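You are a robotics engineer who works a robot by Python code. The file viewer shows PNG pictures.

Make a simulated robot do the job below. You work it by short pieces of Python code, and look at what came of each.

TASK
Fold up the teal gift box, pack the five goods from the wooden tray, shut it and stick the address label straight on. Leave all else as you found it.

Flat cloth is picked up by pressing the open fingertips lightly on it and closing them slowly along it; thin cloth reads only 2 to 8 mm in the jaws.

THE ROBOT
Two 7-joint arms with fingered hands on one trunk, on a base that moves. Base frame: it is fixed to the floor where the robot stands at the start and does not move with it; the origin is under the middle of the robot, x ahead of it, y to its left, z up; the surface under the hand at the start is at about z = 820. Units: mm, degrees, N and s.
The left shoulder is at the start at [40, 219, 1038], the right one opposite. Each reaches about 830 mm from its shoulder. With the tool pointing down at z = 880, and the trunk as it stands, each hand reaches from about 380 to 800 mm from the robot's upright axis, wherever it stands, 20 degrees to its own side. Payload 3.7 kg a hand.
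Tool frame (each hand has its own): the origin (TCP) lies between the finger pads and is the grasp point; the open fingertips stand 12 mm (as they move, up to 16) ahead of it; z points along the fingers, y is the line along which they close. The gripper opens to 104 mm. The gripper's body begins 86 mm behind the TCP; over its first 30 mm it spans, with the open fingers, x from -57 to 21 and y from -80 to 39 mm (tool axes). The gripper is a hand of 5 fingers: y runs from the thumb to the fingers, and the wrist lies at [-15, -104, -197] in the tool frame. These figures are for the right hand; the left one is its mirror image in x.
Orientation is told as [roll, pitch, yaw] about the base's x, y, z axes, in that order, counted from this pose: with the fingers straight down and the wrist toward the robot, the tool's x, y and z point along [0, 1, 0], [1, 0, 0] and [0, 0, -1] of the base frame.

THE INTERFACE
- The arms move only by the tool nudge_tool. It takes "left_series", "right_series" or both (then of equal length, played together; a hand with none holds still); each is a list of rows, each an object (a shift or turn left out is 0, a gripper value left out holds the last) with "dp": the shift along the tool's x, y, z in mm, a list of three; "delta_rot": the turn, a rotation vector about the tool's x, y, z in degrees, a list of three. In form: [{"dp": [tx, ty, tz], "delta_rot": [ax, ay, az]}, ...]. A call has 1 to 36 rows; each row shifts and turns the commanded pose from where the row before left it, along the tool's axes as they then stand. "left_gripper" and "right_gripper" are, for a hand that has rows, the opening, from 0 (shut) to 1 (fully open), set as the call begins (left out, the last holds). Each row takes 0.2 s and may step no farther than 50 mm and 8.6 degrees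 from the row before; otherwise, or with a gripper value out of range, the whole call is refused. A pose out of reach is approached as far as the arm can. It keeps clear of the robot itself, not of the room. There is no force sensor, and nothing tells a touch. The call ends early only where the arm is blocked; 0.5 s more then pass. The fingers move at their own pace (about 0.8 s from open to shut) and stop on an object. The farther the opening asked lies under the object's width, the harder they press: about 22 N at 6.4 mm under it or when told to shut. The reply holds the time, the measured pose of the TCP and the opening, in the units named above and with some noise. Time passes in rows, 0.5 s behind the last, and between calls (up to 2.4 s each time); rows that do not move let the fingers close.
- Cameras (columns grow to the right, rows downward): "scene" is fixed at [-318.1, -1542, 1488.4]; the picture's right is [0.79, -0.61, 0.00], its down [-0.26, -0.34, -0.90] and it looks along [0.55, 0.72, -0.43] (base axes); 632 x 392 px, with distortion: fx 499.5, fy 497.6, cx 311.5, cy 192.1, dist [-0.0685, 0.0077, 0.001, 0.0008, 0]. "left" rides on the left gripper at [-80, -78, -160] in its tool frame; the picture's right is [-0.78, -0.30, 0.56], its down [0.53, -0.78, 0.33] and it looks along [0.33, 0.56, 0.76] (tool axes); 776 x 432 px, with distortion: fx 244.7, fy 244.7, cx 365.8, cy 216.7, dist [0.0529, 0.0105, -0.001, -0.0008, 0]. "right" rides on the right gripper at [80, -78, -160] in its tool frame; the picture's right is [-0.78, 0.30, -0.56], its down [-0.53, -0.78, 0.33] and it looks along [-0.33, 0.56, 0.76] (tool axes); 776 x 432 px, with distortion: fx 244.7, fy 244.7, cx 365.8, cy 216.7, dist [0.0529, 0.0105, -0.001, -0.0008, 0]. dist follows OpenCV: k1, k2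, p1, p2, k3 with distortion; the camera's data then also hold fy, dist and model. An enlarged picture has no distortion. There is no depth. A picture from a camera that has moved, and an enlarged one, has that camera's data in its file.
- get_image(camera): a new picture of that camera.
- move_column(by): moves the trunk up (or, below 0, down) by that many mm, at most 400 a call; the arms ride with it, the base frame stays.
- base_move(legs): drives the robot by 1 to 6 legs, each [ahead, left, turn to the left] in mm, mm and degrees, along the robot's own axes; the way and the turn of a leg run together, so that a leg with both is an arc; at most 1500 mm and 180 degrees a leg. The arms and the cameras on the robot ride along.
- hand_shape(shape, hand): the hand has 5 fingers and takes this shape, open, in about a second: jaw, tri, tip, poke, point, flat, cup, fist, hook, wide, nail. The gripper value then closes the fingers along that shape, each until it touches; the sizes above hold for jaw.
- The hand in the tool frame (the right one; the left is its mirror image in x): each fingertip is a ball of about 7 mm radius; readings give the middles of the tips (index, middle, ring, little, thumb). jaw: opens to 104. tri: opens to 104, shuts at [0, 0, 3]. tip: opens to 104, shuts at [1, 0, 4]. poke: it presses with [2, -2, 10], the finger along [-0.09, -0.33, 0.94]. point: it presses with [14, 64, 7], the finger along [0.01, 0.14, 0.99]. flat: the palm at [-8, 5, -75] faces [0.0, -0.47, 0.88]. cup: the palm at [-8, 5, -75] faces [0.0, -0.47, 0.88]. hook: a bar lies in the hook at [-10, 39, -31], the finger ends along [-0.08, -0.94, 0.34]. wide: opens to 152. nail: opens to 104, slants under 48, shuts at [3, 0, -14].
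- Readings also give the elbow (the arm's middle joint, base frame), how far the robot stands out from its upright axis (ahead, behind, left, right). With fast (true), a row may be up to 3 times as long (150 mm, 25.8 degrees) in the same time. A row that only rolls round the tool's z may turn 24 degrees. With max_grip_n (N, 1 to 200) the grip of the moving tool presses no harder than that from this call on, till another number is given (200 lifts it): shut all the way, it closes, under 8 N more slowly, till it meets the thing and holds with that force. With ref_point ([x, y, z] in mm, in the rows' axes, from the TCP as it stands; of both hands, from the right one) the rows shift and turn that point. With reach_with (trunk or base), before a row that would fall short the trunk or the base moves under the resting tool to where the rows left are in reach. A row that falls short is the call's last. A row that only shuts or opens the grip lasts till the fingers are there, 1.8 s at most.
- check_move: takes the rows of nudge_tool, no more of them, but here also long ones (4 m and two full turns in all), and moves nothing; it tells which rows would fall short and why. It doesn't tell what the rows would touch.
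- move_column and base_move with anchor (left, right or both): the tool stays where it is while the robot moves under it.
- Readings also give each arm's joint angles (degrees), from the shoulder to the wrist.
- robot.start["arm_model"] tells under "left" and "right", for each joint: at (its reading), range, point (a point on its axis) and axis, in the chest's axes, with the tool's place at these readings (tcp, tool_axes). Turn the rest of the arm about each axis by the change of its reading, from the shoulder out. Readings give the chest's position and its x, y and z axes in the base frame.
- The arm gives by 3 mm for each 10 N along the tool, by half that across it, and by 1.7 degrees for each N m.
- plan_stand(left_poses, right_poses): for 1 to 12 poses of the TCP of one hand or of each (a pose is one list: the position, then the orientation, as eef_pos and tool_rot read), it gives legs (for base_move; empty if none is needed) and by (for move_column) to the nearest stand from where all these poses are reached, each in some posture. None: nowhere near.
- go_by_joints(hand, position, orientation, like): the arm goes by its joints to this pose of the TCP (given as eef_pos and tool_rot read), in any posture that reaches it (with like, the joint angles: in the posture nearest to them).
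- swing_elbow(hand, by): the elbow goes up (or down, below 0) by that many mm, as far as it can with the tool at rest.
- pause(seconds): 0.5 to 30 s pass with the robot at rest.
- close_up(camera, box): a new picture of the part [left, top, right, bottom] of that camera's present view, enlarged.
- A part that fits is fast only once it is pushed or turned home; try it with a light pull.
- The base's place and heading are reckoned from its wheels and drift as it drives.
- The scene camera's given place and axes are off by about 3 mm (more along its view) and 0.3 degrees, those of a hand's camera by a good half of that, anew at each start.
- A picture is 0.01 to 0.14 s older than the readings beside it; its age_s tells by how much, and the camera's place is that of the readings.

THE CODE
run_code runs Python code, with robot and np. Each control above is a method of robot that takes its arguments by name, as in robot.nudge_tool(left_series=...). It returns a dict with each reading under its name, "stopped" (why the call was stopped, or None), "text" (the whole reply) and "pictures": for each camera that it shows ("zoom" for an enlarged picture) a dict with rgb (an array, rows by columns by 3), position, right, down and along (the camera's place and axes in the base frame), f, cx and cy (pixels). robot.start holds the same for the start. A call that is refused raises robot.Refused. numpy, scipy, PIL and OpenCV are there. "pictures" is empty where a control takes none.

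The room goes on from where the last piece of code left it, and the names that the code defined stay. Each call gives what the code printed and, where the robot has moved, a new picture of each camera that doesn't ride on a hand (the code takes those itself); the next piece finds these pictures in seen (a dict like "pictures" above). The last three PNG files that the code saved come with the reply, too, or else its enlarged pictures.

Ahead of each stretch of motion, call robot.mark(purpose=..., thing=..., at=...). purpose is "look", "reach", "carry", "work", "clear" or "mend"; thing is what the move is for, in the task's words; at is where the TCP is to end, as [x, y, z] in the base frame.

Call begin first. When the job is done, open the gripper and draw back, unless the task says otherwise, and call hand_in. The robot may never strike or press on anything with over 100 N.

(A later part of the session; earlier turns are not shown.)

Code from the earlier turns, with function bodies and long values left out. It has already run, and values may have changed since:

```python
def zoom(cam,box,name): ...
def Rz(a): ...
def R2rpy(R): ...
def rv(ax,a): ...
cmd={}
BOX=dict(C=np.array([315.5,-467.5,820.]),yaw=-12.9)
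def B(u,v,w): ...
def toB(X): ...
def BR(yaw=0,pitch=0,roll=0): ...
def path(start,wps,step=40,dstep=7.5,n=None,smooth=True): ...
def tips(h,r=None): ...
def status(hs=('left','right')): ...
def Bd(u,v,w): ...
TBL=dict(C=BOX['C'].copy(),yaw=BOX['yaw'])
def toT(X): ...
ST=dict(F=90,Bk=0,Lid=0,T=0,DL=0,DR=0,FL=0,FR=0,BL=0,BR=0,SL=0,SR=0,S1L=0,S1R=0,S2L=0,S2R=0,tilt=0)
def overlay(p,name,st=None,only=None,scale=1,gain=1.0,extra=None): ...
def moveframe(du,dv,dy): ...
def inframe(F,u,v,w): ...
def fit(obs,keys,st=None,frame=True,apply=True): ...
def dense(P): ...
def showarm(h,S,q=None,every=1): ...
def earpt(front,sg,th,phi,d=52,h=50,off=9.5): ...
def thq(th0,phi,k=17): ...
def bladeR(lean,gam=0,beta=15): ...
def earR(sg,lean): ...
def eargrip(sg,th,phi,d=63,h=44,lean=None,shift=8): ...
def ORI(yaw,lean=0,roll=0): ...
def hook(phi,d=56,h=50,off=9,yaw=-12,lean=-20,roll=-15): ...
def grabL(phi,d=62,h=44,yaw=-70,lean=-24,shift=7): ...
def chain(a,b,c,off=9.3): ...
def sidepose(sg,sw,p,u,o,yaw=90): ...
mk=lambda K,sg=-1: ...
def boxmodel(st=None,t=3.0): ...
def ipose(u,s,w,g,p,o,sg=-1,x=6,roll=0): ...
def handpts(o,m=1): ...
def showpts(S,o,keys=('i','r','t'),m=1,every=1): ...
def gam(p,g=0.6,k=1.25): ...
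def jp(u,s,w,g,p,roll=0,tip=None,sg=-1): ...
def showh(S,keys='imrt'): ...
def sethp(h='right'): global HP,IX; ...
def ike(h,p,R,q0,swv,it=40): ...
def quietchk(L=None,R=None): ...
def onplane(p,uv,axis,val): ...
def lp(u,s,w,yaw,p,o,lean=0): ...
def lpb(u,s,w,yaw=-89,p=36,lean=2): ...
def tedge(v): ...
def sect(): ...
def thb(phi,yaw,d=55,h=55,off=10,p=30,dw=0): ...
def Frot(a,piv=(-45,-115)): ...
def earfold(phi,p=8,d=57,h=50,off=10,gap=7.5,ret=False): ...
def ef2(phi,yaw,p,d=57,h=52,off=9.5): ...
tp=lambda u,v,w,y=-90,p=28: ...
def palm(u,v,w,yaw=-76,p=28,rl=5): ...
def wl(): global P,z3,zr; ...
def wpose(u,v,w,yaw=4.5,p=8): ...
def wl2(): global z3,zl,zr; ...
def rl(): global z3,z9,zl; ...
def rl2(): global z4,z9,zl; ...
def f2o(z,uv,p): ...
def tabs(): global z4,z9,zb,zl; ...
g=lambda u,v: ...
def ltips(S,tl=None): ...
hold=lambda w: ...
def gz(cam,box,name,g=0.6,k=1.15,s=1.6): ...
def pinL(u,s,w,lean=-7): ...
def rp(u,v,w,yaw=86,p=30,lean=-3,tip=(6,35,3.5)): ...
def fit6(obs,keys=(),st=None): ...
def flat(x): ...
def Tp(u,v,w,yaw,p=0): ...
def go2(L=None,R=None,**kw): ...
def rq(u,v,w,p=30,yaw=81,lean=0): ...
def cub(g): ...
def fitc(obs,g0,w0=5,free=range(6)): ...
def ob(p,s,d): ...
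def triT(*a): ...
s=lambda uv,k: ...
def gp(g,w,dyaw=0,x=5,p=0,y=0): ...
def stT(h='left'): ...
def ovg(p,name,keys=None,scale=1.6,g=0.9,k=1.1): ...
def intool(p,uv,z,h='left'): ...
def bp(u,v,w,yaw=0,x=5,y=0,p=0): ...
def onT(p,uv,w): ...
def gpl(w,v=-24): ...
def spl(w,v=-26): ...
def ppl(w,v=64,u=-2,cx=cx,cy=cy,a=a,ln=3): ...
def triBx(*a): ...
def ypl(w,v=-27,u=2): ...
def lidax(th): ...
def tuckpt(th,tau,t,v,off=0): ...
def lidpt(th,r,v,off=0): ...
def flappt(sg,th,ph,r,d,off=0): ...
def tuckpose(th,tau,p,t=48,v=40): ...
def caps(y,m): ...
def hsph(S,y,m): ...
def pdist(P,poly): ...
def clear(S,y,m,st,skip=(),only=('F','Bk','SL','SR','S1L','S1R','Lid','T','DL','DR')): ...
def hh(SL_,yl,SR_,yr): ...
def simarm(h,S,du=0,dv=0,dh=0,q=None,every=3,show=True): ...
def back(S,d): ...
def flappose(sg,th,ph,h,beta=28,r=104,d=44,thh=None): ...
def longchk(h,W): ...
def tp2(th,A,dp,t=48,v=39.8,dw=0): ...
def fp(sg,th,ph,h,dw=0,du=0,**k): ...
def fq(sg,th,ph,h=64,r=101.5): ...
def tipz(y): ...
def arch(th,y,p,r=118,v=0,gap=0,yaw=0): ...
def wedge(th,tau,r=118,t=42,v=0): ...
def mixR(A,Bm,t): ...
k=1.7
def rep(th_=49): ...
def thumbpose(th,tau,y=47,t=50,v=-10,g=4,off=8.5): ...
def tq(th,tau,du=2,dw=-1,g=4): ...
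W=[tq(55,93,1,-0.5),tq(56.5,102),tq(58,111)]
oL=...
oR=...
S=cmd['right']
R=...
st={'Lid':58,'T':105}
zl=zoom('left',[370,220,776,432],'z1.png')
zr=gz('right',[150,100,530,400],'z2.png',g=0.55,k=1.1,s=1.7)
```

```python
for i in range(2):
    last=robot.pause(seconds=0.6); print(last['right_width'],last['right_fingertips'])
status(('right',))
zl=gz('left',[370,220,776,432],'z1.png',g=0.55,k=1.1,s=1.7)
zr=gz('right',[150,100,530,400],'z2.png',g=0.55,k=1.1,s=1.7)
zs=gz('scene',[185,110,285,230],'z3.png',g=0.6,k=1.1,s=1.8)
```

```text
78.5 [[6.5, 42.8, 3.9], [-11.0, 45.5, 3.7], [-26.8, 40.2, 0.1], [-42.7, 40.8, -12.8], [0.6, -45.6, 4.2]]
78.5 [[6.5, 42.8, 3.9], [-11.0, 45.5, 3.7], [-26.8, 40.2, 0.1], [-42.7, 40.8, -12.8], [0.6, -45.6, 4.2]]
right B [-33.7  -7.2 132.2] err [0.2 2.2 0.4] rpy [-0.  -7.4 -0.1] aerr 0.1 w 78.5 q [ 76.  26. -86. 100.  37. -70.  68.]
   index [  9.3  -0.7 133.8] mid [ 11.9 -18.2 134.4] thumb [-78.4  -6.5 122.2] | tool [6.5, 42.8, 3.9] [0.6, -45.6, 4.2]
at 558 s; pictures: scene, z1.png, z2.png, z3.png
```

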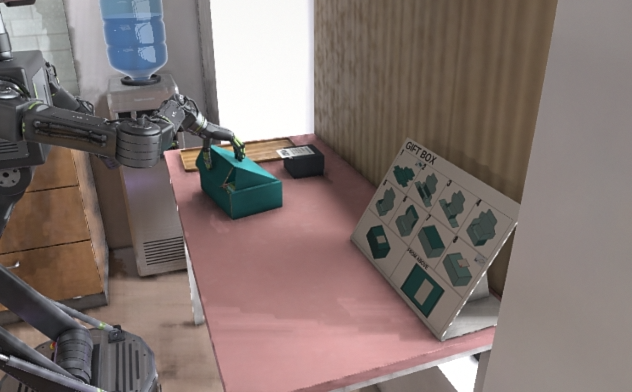

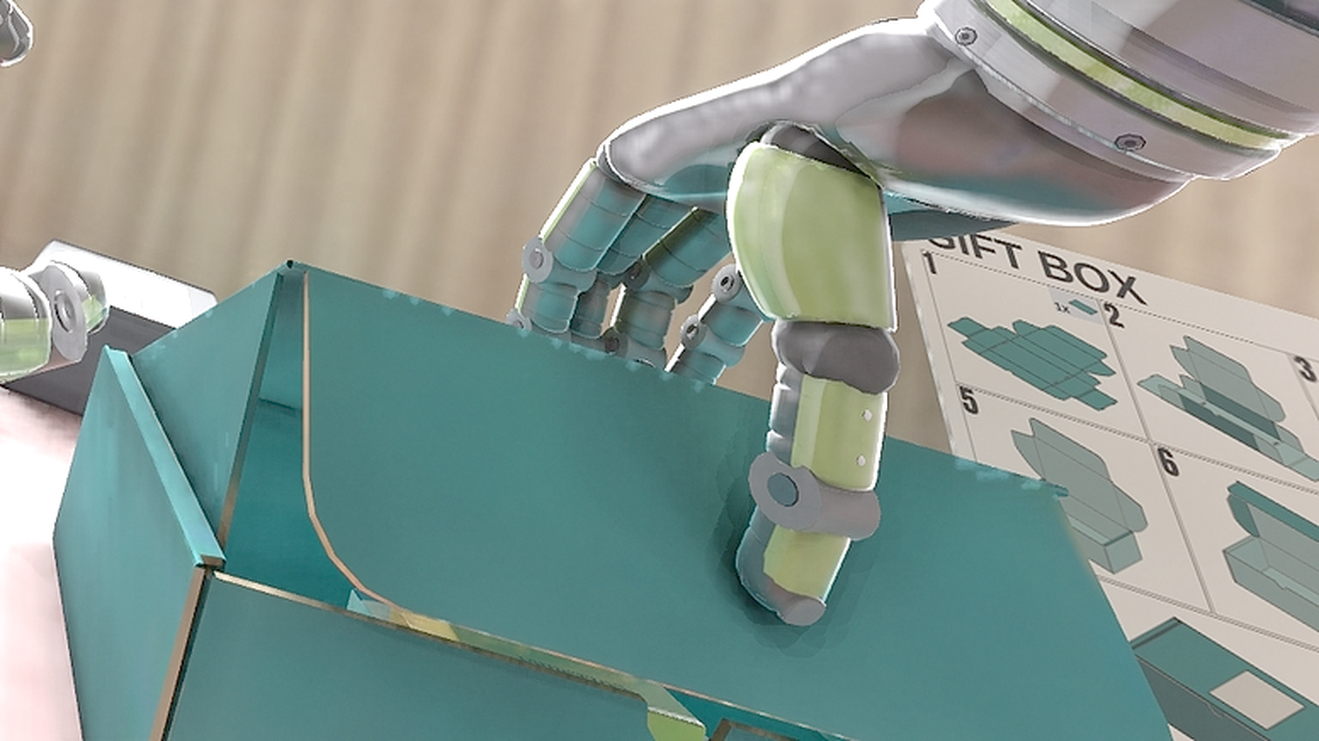

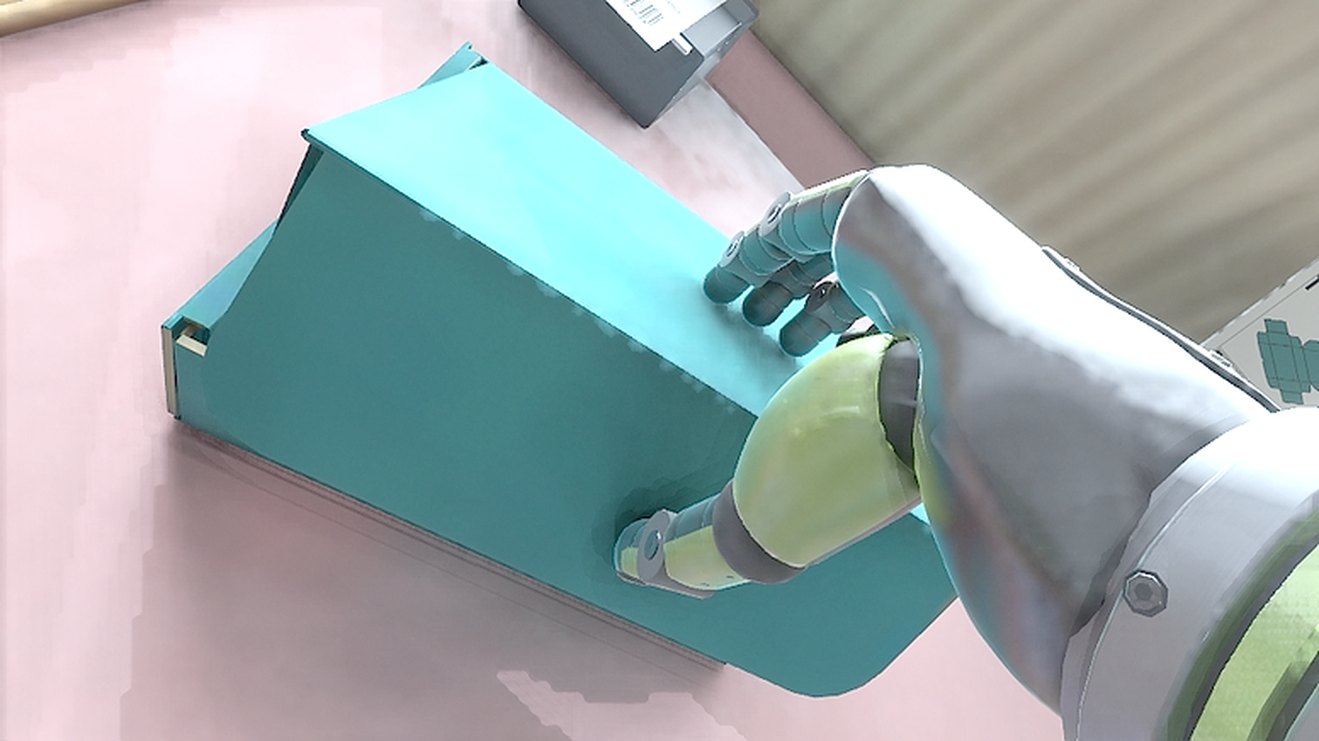

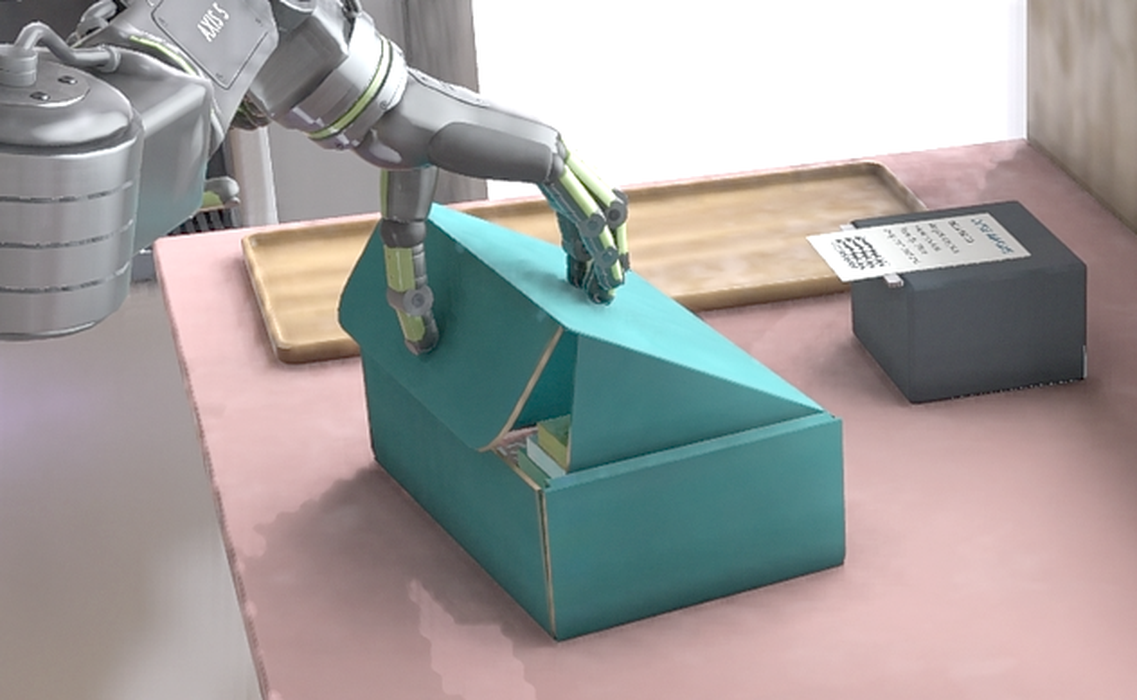

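```python
oL=[(zl,s((290,268),k),'Lid',2),(zl,s((216,575),k),'F',5),(zl,s((53,533),k),'SL',3),(zl,s((105,348),k),'SL',2),(zl,s((305,473),k),'T',6),(zl,s((413,624),k),'T',4),(zl,s((648,682),k),'F',4),(zl,s((725,721),k),'F',2)]
oR=[(zr,s((320,150),k),'T',7),(zr,s((210,333),k),'T',6),(zr,s((252,450),k),'T',4),(zr,s((783,690),k),'T',3),(zr,s((884,672),k),'T',1),(zr,s((488,62),k),'Lid',3),(zr,s((467,44),k),'SL',2),(zr,s((163,327),k),'SL',1),(zr,s((170,413),k),'SL',0),(zr,s((721,666),k),'SR',0)]
st={'Lid':60,'T':85}
fit(oL,['Lid','T'],st=st,apply=False); fit(oR,['Lid','T'],st=st,apply=False); x=fit(oL+oR,['Lid','T'],st=st,apply=False)
fit6(oL+oR,['Lid','T'],st=st)
```

```text
frame [10.   2.   0.2] {'Lid': np.float64(61.9), 'T': np.float64(74.6)} res mm [-0.4  1.5  0.3 -0.5 -0.4  1.1  0.2 -1.1  1.7  2.6 -1.3 -3.6 -1.   2.8  0.4 -1.1]
frame [14.8 -2.3 -0.7] {'Lid': np.float64(61.8), 'T': np.float64(82.2)} res mm [ 0.  -1.4 -2.5  1.  -1.5 -2.2  3.6 -0.2 -4.3 -0.5 -0.3  1.2  1.7  0.7  1.6  1.   0.8  2.2 -0.6 -0.7]
frame [14.5 -2.1 -0.2] {'Lid': np.float64(61.8), 'T': np.float64(81.5)} res mm [ 1.2  0.9  2.2 -2.7  3.5 -0.6  3.8 -1.6  0.1  2.2 -5.5 -5.4 -1.2  0.5 -0.  -3.5 -0.6 -0.3 -3.3  2.7 -2.1 -0.3  4.3  0.2 -3.7 -0.6 -1.8  1.2  0.2  0.7  1.
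  2.3  0.3  3.7 -0.  -1.6]
6dof [15.1 -1.7 -1.6  0.3 -0.  -0.2 61.5 80.8] res [ 1.3  1.1  1.9 -2.   2.8 -0.1  3.5 -0.9  0.3  2.  -5.2 -5.5 -1.9  1.7 -0.8 -2.2  0.4 -0.3 -2.9  2.6 -2.  -0.2  4.   0.4 -4.2 -0.7 -1.8  1.6  0.2  1.1  1.6
  2.3  0.4  3.4 -1.5 -2.3]
at 558 s; pictures: none, as the robot has not moved
```

```python
moveframe(14.5,-1.5,-0.2); ST.update({'Lid':61.8,'T':81.5})
go2(None,[cmd['right']],rg=0.35,max_grip_n=13); rep(61.8)
st={'Lid':60,'T':98}
zl=gz('left',[370,220,776,432],'z1.png',g=0.55,k=1.1,s=1.7)
zr=gz('right',[150,100,530,400],'z2.png',g=0.55,k=1.1,s=1.7)
zs=gz('scene',[185,110,285,230],'z3.png',g=0.6,k=1.1,s=1.8)
```

```text
right B [-48.2  -5.9 132.2] err [0.2 2.2 0.4] rpy [-0.  -7.4  0.1] aerr 0.1 w 78.5 q [ 76.  26. -86. 100.  37. -70.  68.]
   index [ -5.2   0.7 133.8] mid [ -2.6 -16.8 134.4] thumb [-92.9  -5.4 122.2] | tool [6.5, 42.8, 3.9] [0.6, -45.6, 4.2]
   r/off [(99, 5.4), (96, 7.2), (103, 7.1)] time 558.1
at 558 s; pictures: scene, z1.png, z2.png, z3.png
```

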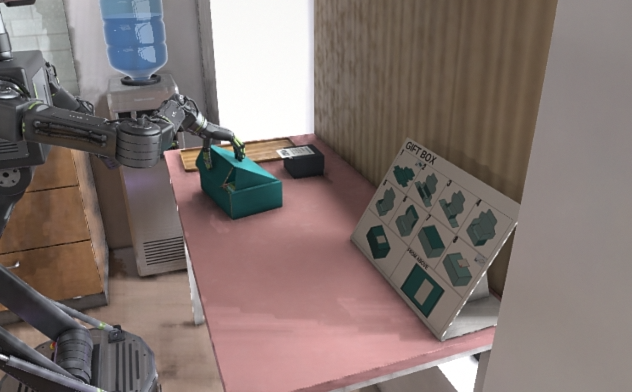

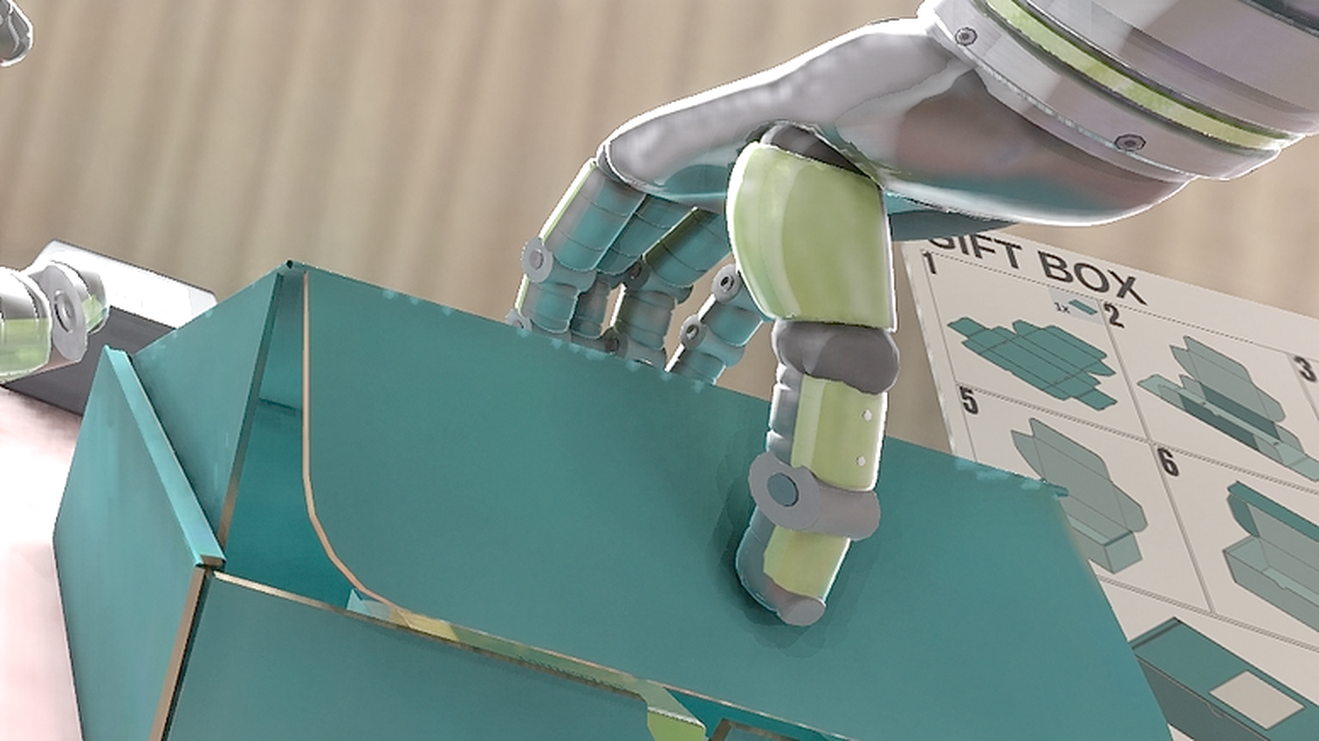

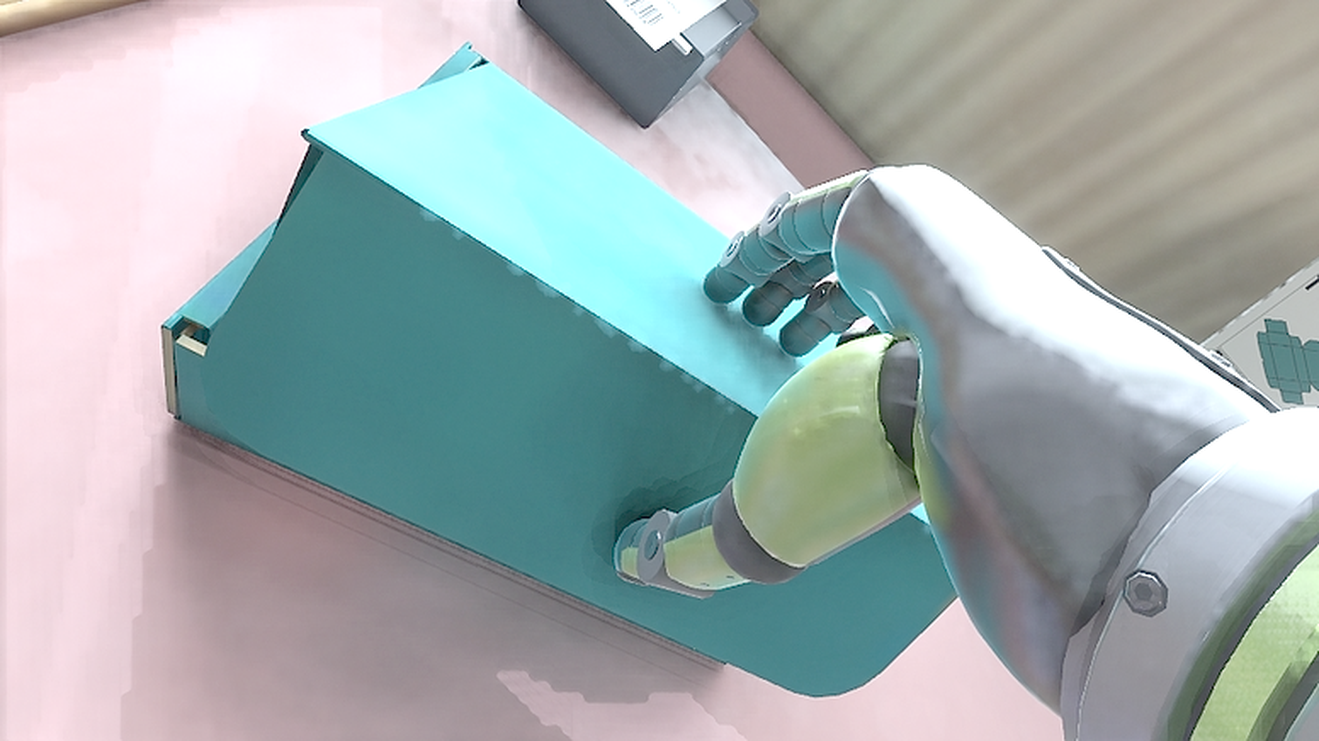

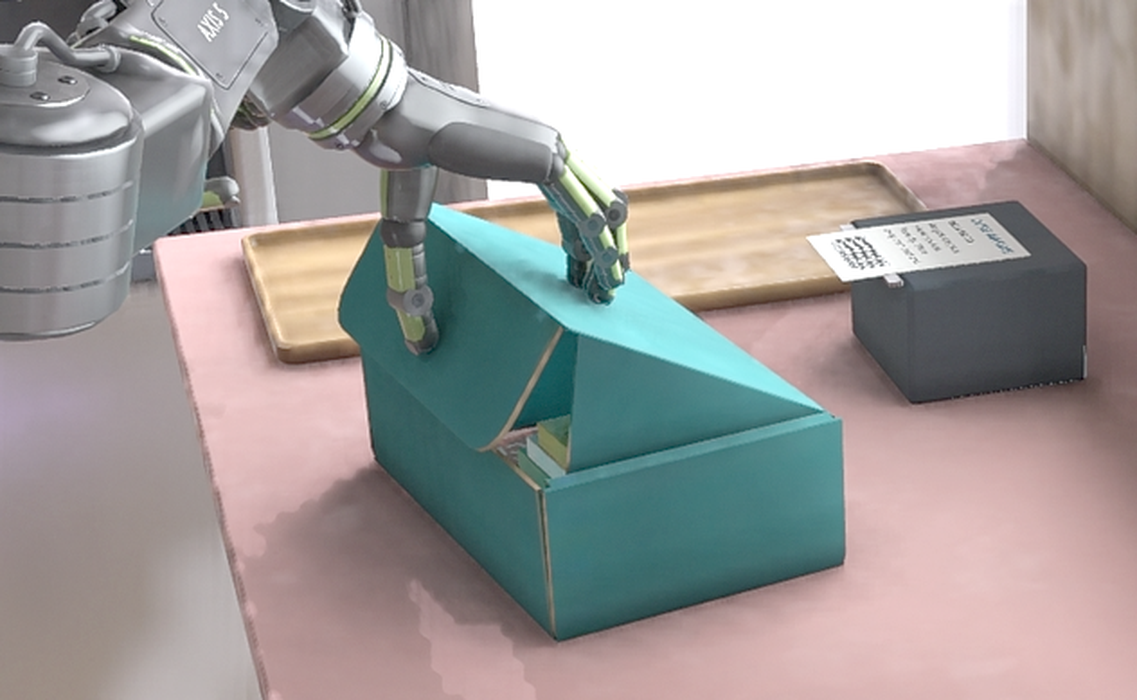

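```python
print(last['text'][:300])
last=robot.pause(seconds=0.8); print(last['right_width'],last['right_fingertips'])
print(toT(BOX['C']),BOX['yaw']-TBL['yaw'],toB(cmd['left'][0]),toB(inframe(TBL,305,263,75)),toB(inframe(TBL,305,339,75)),toB(inframe(TBL,335,240,75)))
```

```text
t: 558.1
left_eef_pos: [245.6, -86.3, 990.4]
left_tool_rot: [-81.4, -44.2, 38.7]
left_width: 44.5
left_shape: wide
left_fingertips: [[-5.5, 30.3, 4.3], [11.6, 29.7, 4.0], [27.5, 30.4, 0.2], [43.5, 33.1, -11.4], [0.3, -31.0, 2.3]]
left_joint angles: [19.8, 53.2, -73.7, 121.1, -81.3, -76.0, 159.7]
lef
78.5 [[6.5, 42.8, 3.9], [-11.0, 45.5, 3.7], [-26.8, 40.2, 0.1], [-42.7, 40.8, -12.8], [0.6, -45.6, 4.2]]
[141.2 169.6   0. ] 12.274168919255402 [-114.2  201.3  170. ] [179.9  56.4  75. ] [196.1 130.7  75. ] [204.3  27.6  75. ]
at 559 s; pictures: scene
```

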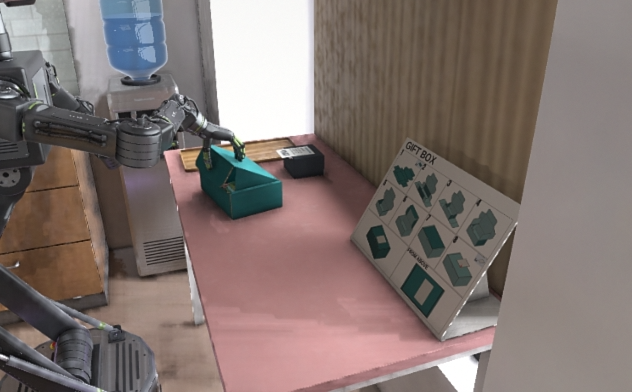

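```python
def push(th,tau,t=55,v=52,gap=0,p=47,yaw=-10):
    return (B(*tuckpt(th,tau,t,v,15.2+gap)),BR(yaw,-p))
def tq(th,tau,du=1,dw=-1,g=5,t=47):
    S=thumbpose(th,tau,y=49.5,t=t,g=g,v=-8)[0]; return (S[0]+Bd(du,0,dw),S[1])
print(toB(cmd['right'][0]),[ (toB(tq(*a)[0]).round(),round(R2rpy(Rz(-BOX['yaw'])@tq(*a)[1])[1])) for a in [(61.8,78),(60,66),(55,58),(50,56),(51,68),(52.5,78)]])
WLp=[(B(-150,140,170),mixR(cmd['left'][1],push(53,78)[1],0.6)),push(53,78,gap=30,v=60)]
PL=[push(53,78),push(53,92),push(54,108),push(58,108,t=50),push(65,108,t=36)]
L=path(cmd['left'],WLp,step=30); print(len(L),quietchk(L,None)); longchk('left',WLp+PL)
showarm('left',L+PL,every=2)
for S,a in zip(PL,[(53,78),(53,92),(54,108),(58,108),(65,108)]):
    Rr=tq(a[0],78)
    print(a,toB(S[0]).round(),clear(S,8,-1,{'Lid':a[0],'T':a[1]}),hh(S,8,Rr,49.5))
print([clear(S,15,-1,{'Lid':50,'T':56})[0] for S in L],[hh(S,15,tq(50,56),49.5) for S in L[-4:]])
```

```text
[-48.4  -8.  131.8] [(array([-44.,  -8., 133.]), -7), (array([-47.,  -8., 143.]), -2), (array([-43.,  -8., 158.]), 5), (array([-36.,  -8., 169.]), 11), (array([-35.,  -8., 161.]), 6), (array([-34.,  -8., 153.]), 2)]
8 every row is in reach
every row is in reach
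left fingertips at the last pose, as now bent (base frame): [[289.0, -249.0, 953.0], [293.0, -233.0, 953.0], [295.0, -215.0, 956.0], [292.0, -199.0, 966.0], [250.0, -233.0, 909.0]]
0 [-130.  194.  170.] [  7.  50. -60. 126. -82. -67. 147.] 0.0 elbow [-369.  634.  173.] wrist [-242.  374.  124.]
2 [-147.  169.  170.] [  3.  43. -55. 132. -73. -63. 119.] 0.0 elbow [-384.  609.  148.] wrist [-258.  344.  156.]
4 [-150.  136.  170.] [  5.  33. -55. 134. -62. -66.  90.] 0.0 elbow [-372.  563.  116.] wrist [-255.  303.  187.]
6 [-132.   89.  172.] [ 11.  18. -54. 129. -53. -72.  64.] 0.0 elbow [-337.  484.   90.] wrist [-225.  245.  217.]
8 [-95.  52. 151.] [ 16.  10. -53. 117. -51. -70.  58.] 0.0 elbow [-312.  439.   89.] wrist [-179.  207.  209.]
10 [-77.  52. 125.] [ 16.  11. -52. 112. -52. -66.  62.] 0.0 elbow [-310.  445.   90.] wrist [-161.  210.  184.]
12 [-80.  52. 114.] [ 15.  11. -52. 110. -53. -65.  65.] 0.0 elbow [-316.  447.   89.] wrist [-164.  210.  172.]
(53, 78) [-95.  52. 151.] [(1, 'T', 't'), (33, 'Lid', 'f'), (44, 'DL', 'f')] (24, 'f', 't')
(53, 92) [-88.  52. 139.] [(0, 'T', 'f'), (28, 'Lid', 'f'), (34, 'DL', 'f')] (25, 'f', 't')
(54, 108) [-77.  52. 125.] [(-3, 'T', 'f'), (18, 'Lid', 'f'), (22, 'DL', 'f')] (25, 'p', 't')
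(58, 108) [-78.  52. 119.] [(-3, 'T', 'f'), (13, 'Lid', 'f'), (18, 'F', 't')] (23, 'p', 't')
(65, 108) [-80.  52. 114.] [(-4, 'T', 'f'), (3, 'Lid', 'f'), (13, 'F', 't')] (19, 'p', 't')
[(75, 'T', 't'), (71, 'T', 't'), (63, 'T', 'f'), (50, 'T', 'f'), (38, 'T', 'f'), (24, 'T', 'f'), (11, 'T', 'f'), (3, 'T', 't')] [(125, 'f', 'c'), (109, 'f', 't'), (79, 'f', 't'), (42, 'f', 't')]
at 559 s; pictures: scene
```

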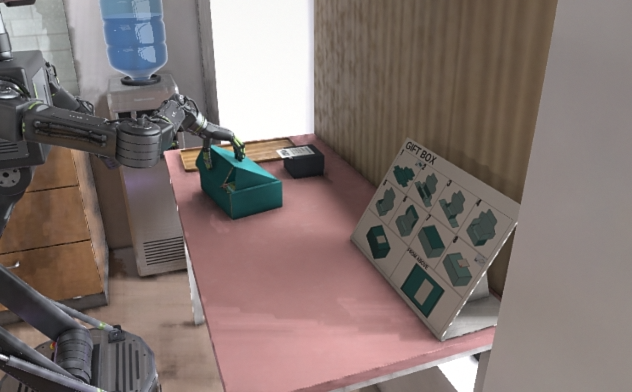

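```python
W=[tq(61.8,74),tq(60,65),tq(55,58),tq(50,57)]
R=path(cmd['right'],W,step=9,dstep=5); print(len(R),quietchk(None,R))
robot.mark(purpose='mend',thing='lid of the teal gift box',at=[float(x) for x in W[-1][0]])
go2(None,R,rg=0.53,max_grip_n=200); rep(50)
st={'Lid':50,'T':57}
zl=zoom('left',[370,190,776,432],'z1.png'); overlay(zl,'z1.png',st=st,scale=1.7,gain=2.2)
zr=zoom('right',[150,80,530,432],'z2.png'); overlay(zr,'z2.png',st=st,scale=1.7,gain=0.9)
zs=gz('scene',[185,110,285,230],'z3.png',g=0.6,k=1.1,s=1.8)
```

```text
5 every row is in reach
right B [-35.9  -7.3 168.3] err [ 0.3  0.7 -0.2] rpy [-0.4 10.6  0. ] aerr 0.5 w 81.1 q [ 85.  18. -83.  81.  64. -78.  51.]
   index [  6.9  -1.1 155.8] mid [  8.2 -18.3 156.4] thumb [-83.7  -7.2 173.6] | tool [6.2, 44.4, 4.4] [0.2, -47.9, 3.6]
   r/off [(102, 9.8), (102, 11.0), (107, 12.0)] time 561.0
at 561 s; pictures: scene, z1.png, z2.png, z3.png
```

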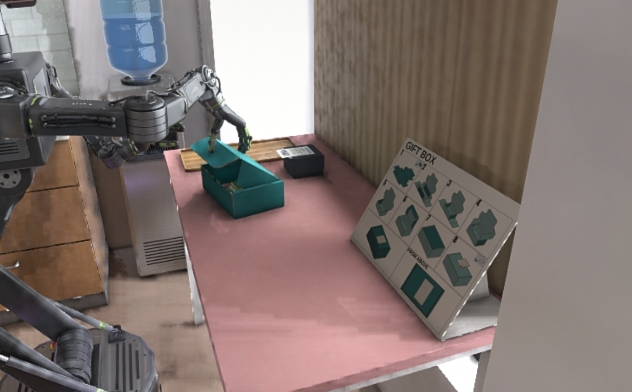

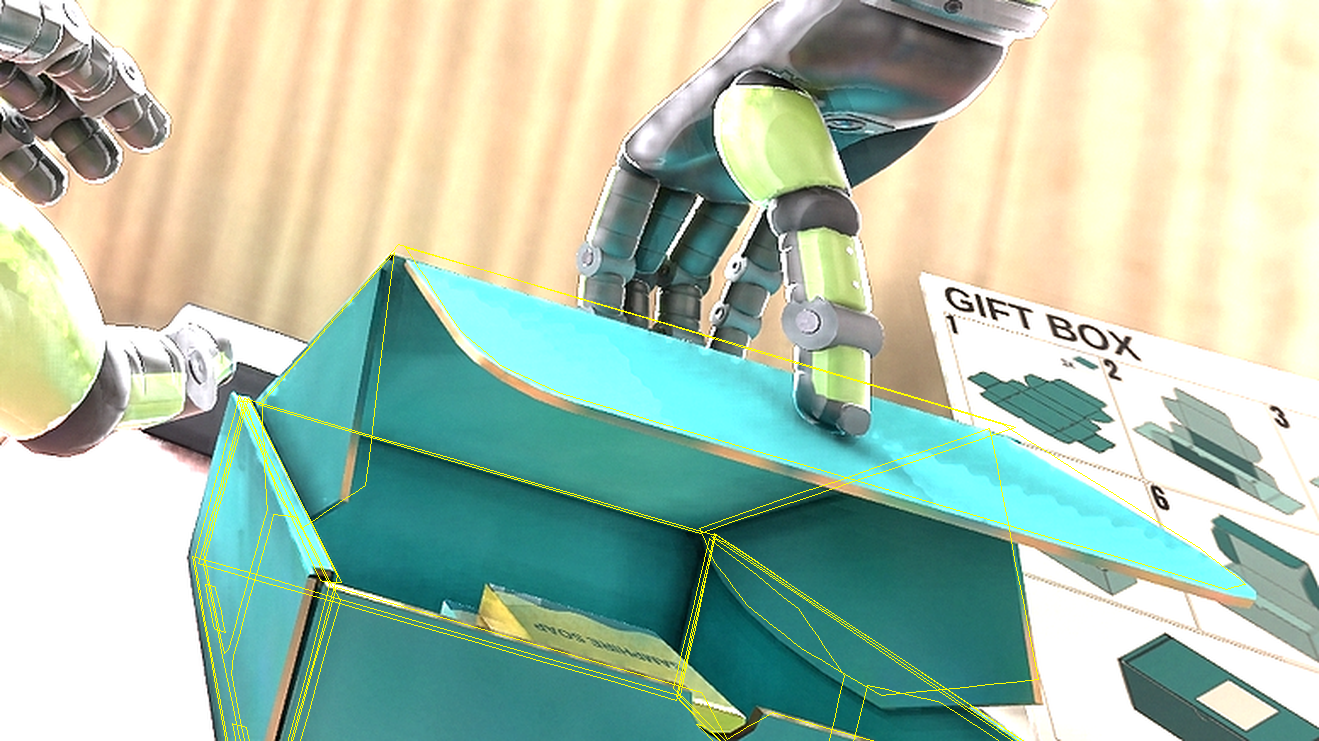

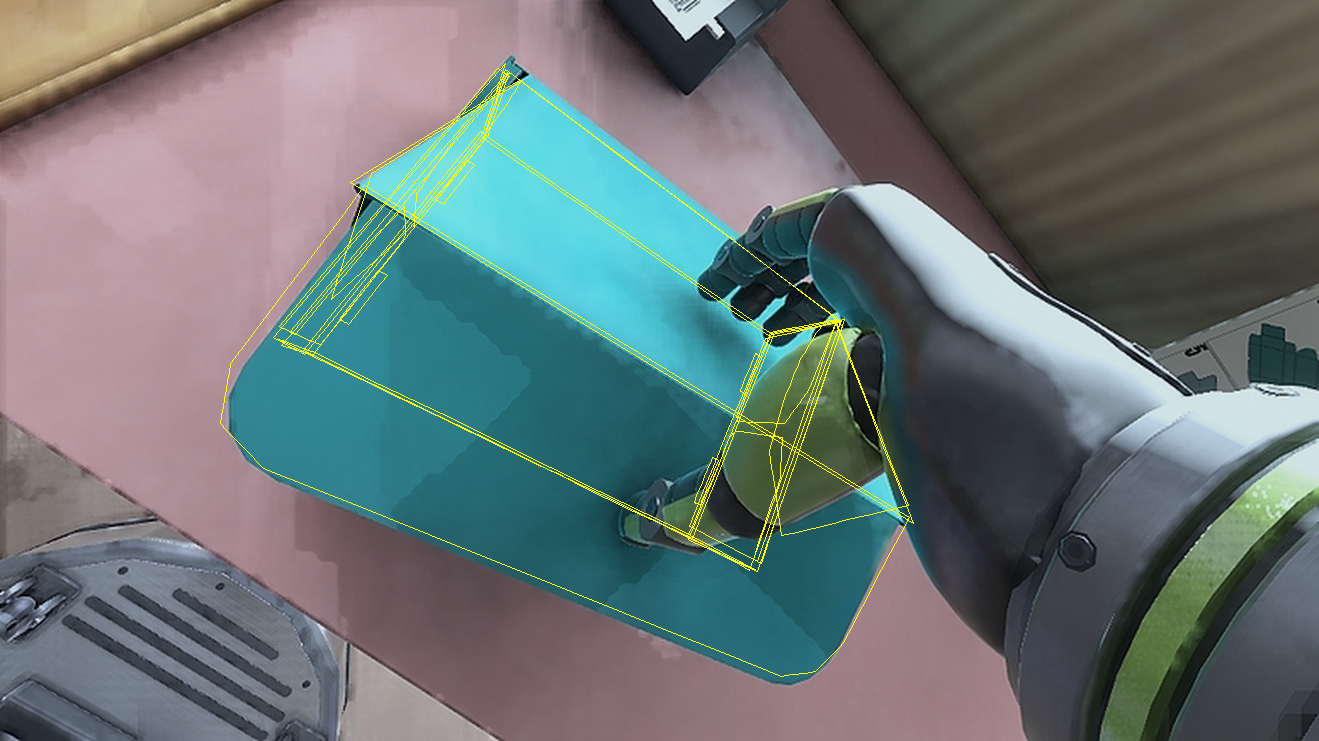

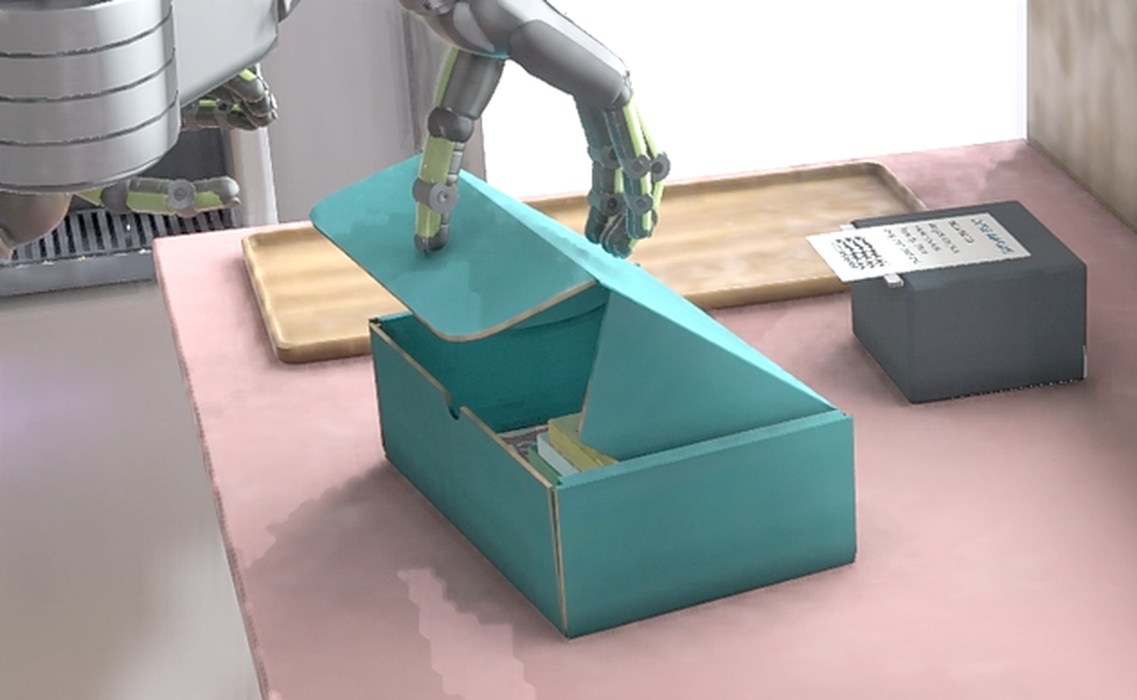

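```python
oL=[(zl,s((393,262),k),'Lid',2),(zl,s((329,586),k),'F',5),(zl,s((188,556),k),'SL',3),(zl,s((232,394),k),'SL',2),(zl,s((347,501),k),'DL',5),(zl,s((682,688),k),'F',4),(zl,s((762,712),k),'F',2),(zl,s((703,531),k),'Lid',0),(zl,s((1036,703),k),'DR',5)]
oR=[(zr,s((370,196),k),'T',7),(zr,s((243,366),k),'T',6),(zr,s((275,478),k),'T',4),(zr,s((762,681),k),'T',3),(zr,s((843,648),k),'T',1),(zr,s((528,71),k),'Lid',3),(zr,s((510,58),k),'SL',2),(zr,s((901,521),k),'T',0)]
st={'Lid':53,'T':53}
fit(oL,['Lid'],st=st,apply=False); fit(oR,['Lid','T'],st=st,apply=False); x=fit(oL+oR,['Lid','T'],st=st,apply=False)
print(last['right_fingertips'])
```

```text
frame [-0.9  3.  -0.6] {'Lid': np.float64(52.7)} res mm [-1.4 -1.  -1.9 -1.   0.7  0.4  1.7 -0.2  0.6  0.7  2.5  0.6  0.2 -0.3 -2.1  1.5 -0.6  0.3]
frame [ 3.8 -1.7 -0.4] {'Lid': np.float64(52.9), 'T': np.float64(52.7)} res mm [-0.   0.3 -1.5  0.8 -2.  -1.7  4.5 -1.1 -3.1 -1.2 -0.3  3.   2.   0.9 -1.2 -0.5]
frame [ 3.  -0.6 -0.5] {'Lid': np.float64(52.7), 'T': np.float64(53.3)} res mm [ 0.8 -0.6  0.7 -2.1  3.7 -0.6  4.4 -0.5  3.1 -0.1  3.2 -1.2  0.5 -2.2 -1.9  0.3 -2.  -1.7 -1.3 -0.4 -3.   0.2 -3.4 -2.3  3.2 -0.9 -4.3 -0.9 -1.3  2.7  1.
  0.6 -1.8 -0.1]
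[[6.2, 44.4, 4.4], [-11.0, 45.5, 3.7], [-27.3, 41.0, 0.2], [-42.9, 41.3, -13.3], [0.2, -47.9, 3.6]]
at 561 s; pictures: none, as the robot has not moved
```

```python
moveframe(3,-0.3,-0.5); ST.update({'Lid':52.8,'T':53})
def tq2(th,tau,g,du=1,dw=-1,t=46):
    S=thumbpose(th,tau,y=46.5,t=t,g=g,v=-8)[0]; return (S[0]+Bd(du,0,dw)+S[1][:,1]*1.5,S[1])
WRr=[tq2(53.3,63,3),tq2(54,75,-3)]
print(toB(cmd['right'][0]),[toB(S[0]).round(1) for S in WRr])
R=path(cmd['right'],WRr,n=5)
WLp=[(B(-148,140,168),mixR(cmd['left'][1],push(54,74)[1],0.6)),push(54,74,gap=14,v=52)]
L=path(cmd['left'],WLp,step=28); print(len(L),quietchk(L,R+[R[-1]]*(len(L)-5)),[clear(S,12,-1,{'Lid':54,'T':74 if i>3 else 55})[0] for i,S in enumerate(L)],hh(L[-1],8,R[-1],47))
robot.mark(purpose='reach',thing='lid tuck flap of the teal gift box',at=[float(x) for x in WLp[-1][0]])
go2(L,R,lg=0.0); rep(54)
st={'Lid':54,'T':74}
zl=zoom('left',[250,140,776,432],'z1.png'); overlay(zl,'z1.png',st=st,scale=1.7,gain=2.2)
zr=zoom('right',[150,80,530,432],'z2.png'); overlay(zr,'z2.png',st=st,scale=1.7,gain=0.9)
zs=gz('scene',[175,110,295,230],'z3.png',g=0.6,k=1.1,s=1.8)
```

```text
[-39.1  -8.  168.5] [array([-40.4,  -8. , 159.4]), array([-37.6,  -8. , 148.4])]
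8 every row is in reach [(73, 'T', 't'), (67, 'T', 't'), (58, 'T', 't'), (46, 'T', 'f'), (52, 'T', 't'), (39, 'T', 'f'), (27, 'T', 't'), (14, 'T', 't')] (29, 'f', 't')
left B [-107.7   53.4  161.9] err [-0.8  1.4 -0.3] rpy [  0.  -46.8 -10. ] aerr 0.2 w 0.1 q [ 37.  20. -74. 120. -41. -90.  73.]
   index [-102.1   44.2  162.2] mid [-101.7   63.8  161.2] thumb [-106.7   53.5  159.7] | tool [-8.1, 5.1, 5.0] [0.3, -1.0, 2.2]
right B [-38.3  -8.  147.6] err [-0.7 -0.  -0.8] rpy [-0.1  5.   0.1] aerr 0.2 w 81.1 q [ 82.  20. -85.  86.  56. -73.  56.]
   index [  6.4  -1.6 139.4] mid [  7.4 -18.4 139.9] thumb [-86.1  -8.1 148.3] | tool [6.3, 45.2, 4.3] [0.0, -47.7, 3.5]
   r/off [(92, 3.3), (92, 4.4), (98, 4.8)] time 563.6
at 564 s; pictures: scene, z1.png, z2.png, z3.png
```

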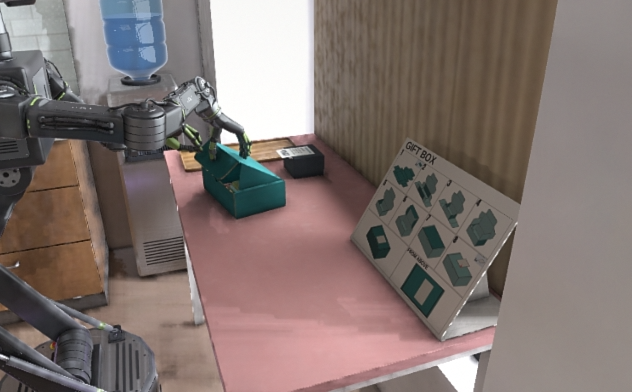

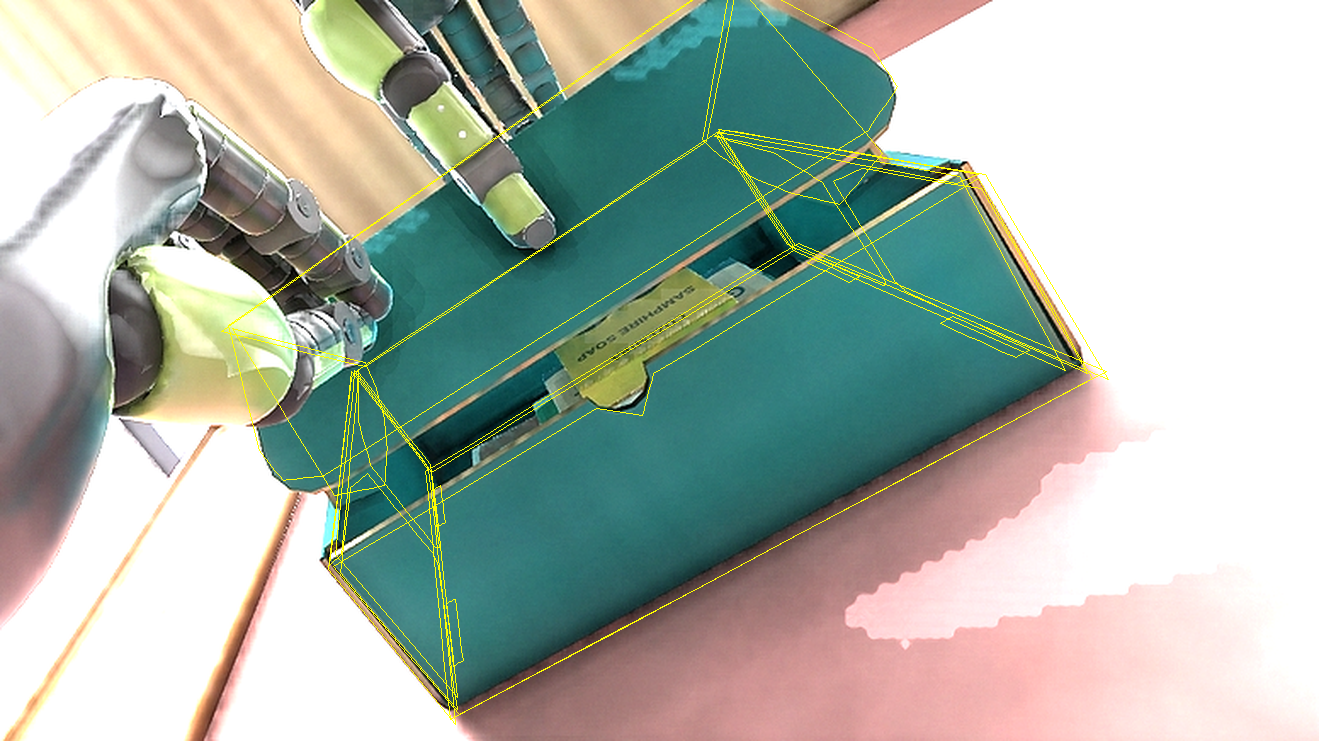

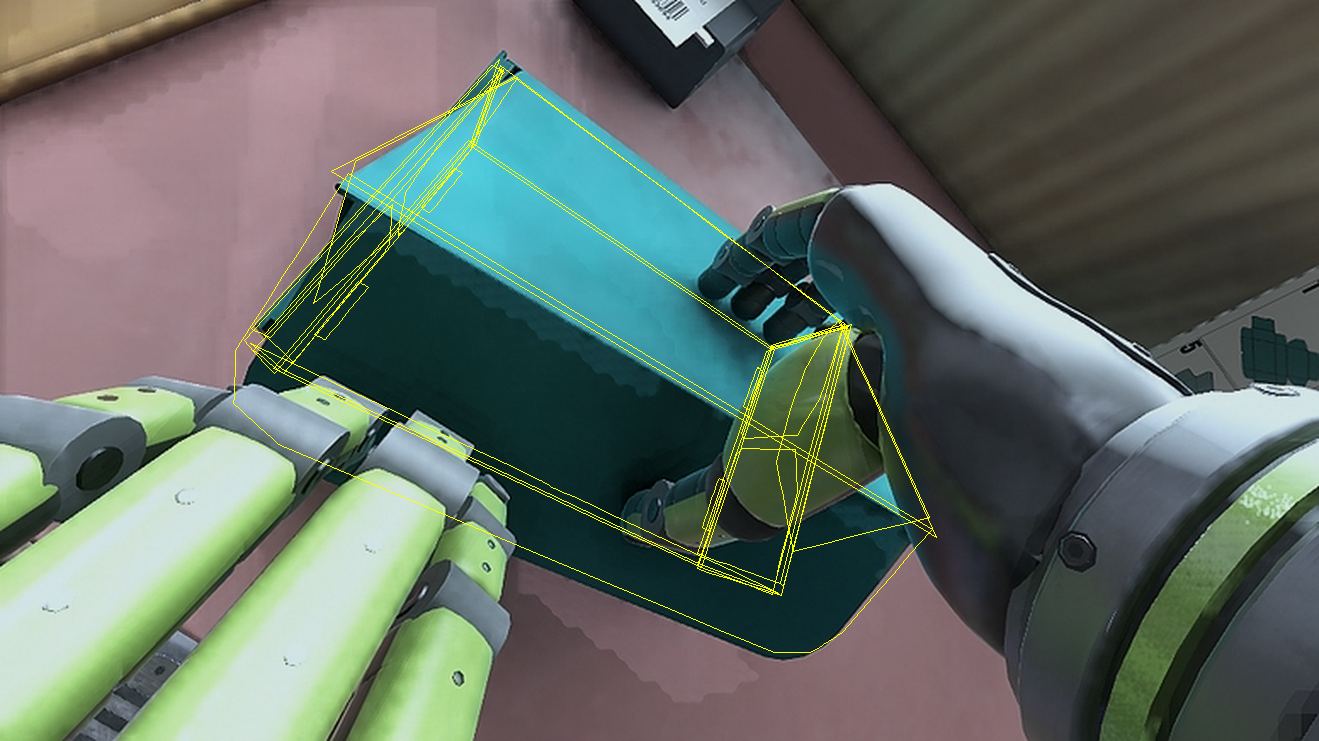

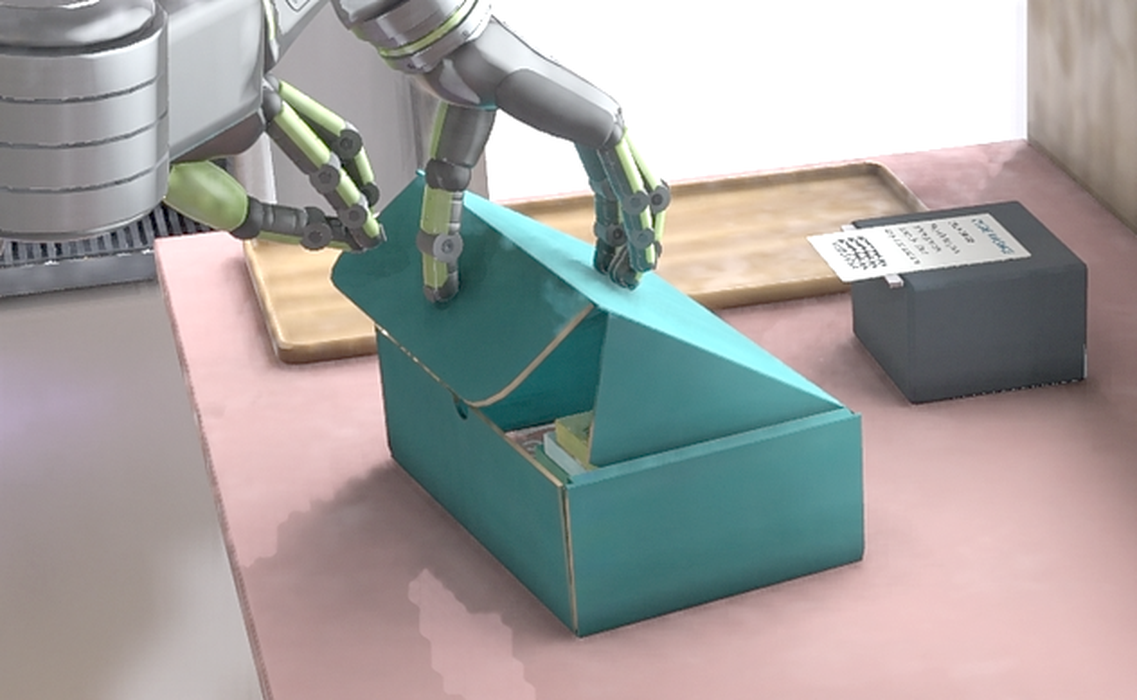

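```python
oL=[(zl,s((331,555),k),'F',5),(zl,s((960,169),k),'F',1),(zl,s((590,402),k),'F',4),(zl,s((646,362),k),'F',2),(zl,s((1084,360),k),'SR',0),(zl,s((452,708),k),'SL',0),(zl,s((322,486),k),'T',4),(zl,s((872,141),k),'T',3)]
oR=[(zr,s((353,199),k),'T',7),(zr,s((757,656),k),'T',3),(zr,s((839,634),k),'T',1),(zr,s((523,69),k),'Lid',3),(zr,s((503,52),k),'SL',2),(zr,s((909,543),k),'T',0),(zr,s((254,327),k),'SL',1)]
st={'Lid':57,'T':68}
fit(oR,['Lid','T'],st=st,apply=False); x=fit(oL+oR,['Lid','T'],st=st,apply=False); fit6(oL+oR,['Lid','T'],st=st)
```

```text
frame [ 4.2 -0.9 -0.2] {'Lid': np.float64(58.1), 'T': np.float64(68.4)} res mm [-1.4 -1.2  1.5  0.6 -4.8  0.9 -1.   1.8  1.9  1.6  1.3 -3.9  0.7  1. ]
frame [ 5.9  0.2 -0. ] {'Lid': np.float64(57.8), 'T': np.float64(65.6)} res mm [ 1.  -0.1  0.2  2.1  0.1 -0.8  0.   1.3  1.4  3.6  0.6  0.6  1.7  1.6  3.1  0.4 -1.1 -3.1  3.3  1.5 -3.1  0.7 -1.4  0.1  1.4 -0.1  1.6 -6.5  0.9 -0.5]
6dof [ 5.4 -0.4  2.6 -0.3 -0.6 -0.2 57.6 68.2] res [ 0.1 -0.1  0.3  0.4 -0.5 -1.5 -0.5  0.5  1.4  1.8  0.2 -0.2  2.1  2.1  2.6  0.6 -2.6 -3.2  3.2  1.1 -2.7  1.2 -1.  -0.7  1.7 -1.   3.7 -4.3 -0.2  0.1]
at 564 s; pictures: none, as the robot has not moved
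```

```python
moveframe(5.5,0,0); ST.update({'Lid':57.8,'T':67})
W=[push(57.8,68,t=61,v=48,p=47),push(57.8,80,t=61,v=48,p=50),push(57.8,93,t=60,v=48,p=53)]
L=path(cmd['left'],W,step=8,dstep=4); print(len(L),quietchk(L,None),[toB(S[0]).round() for S in W],hh(L[-1],5,cmd['right'],47))
robot.mark(purpose='work',thing='lid tuck flap of the teal gift box',at=[float(x) for x in push(58,108)[0]])
go2(L,None); status(('right',))
st={'Lid':58,'T':90}
zl=zoom('left',[250,140,776,432],'z1.png'); overlay(zl,'z1.png',st=st,scale=1.7,gain=2.2)
zr=zoom('right',[150,80,530,432],'z2.png'); overlay(zr,'z2.png',st=st,scale=1.7,gain=1.3)
zs=gz('scene',[175,110,295,230],'z3.png',g=0.6,k=1.1,s=1.8)
```

```text
7 every row is in reach [array([-110.,   48.,  141.]), array([-104.,   48.,  130.]), array([-94.,  48., 120.])] (29, 'f', 't')
left B [-93.9  49.  118.9] err [-0.   1.  -0.7] rpy [  0.3 -53.2 -10.1] aerr 0.3 w 0.1 q [ 34.  21. -77. 110. -52. -82.  84.]
   index [-88.3  39.8 120. ] mid [-87.8  59.4 118.7] thumb [-92.7  49.1 116.8] | tool [-8.1, 5.1, 5.0] [0.3, -1.0, 2.2]
right B [-43.2  -8.3 148.4] err [-0.  -0.3  0. ] rpy [-0.1  4.9  0.1] aerr 0.3 w 81.6 q [ 82.  20. -85.  86.  56. -73.  56.]
   index [  3.5  -2.5 140.3] mid [  4.1 -19.3 140.9] thumb [-91.8  -8.1 149.5] | tool [5.7, 47.2, 4.1] [0.3, -48.6, 3.1]
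at 565 s; pictures: scene, z1.png, z2.png, z3.png
```

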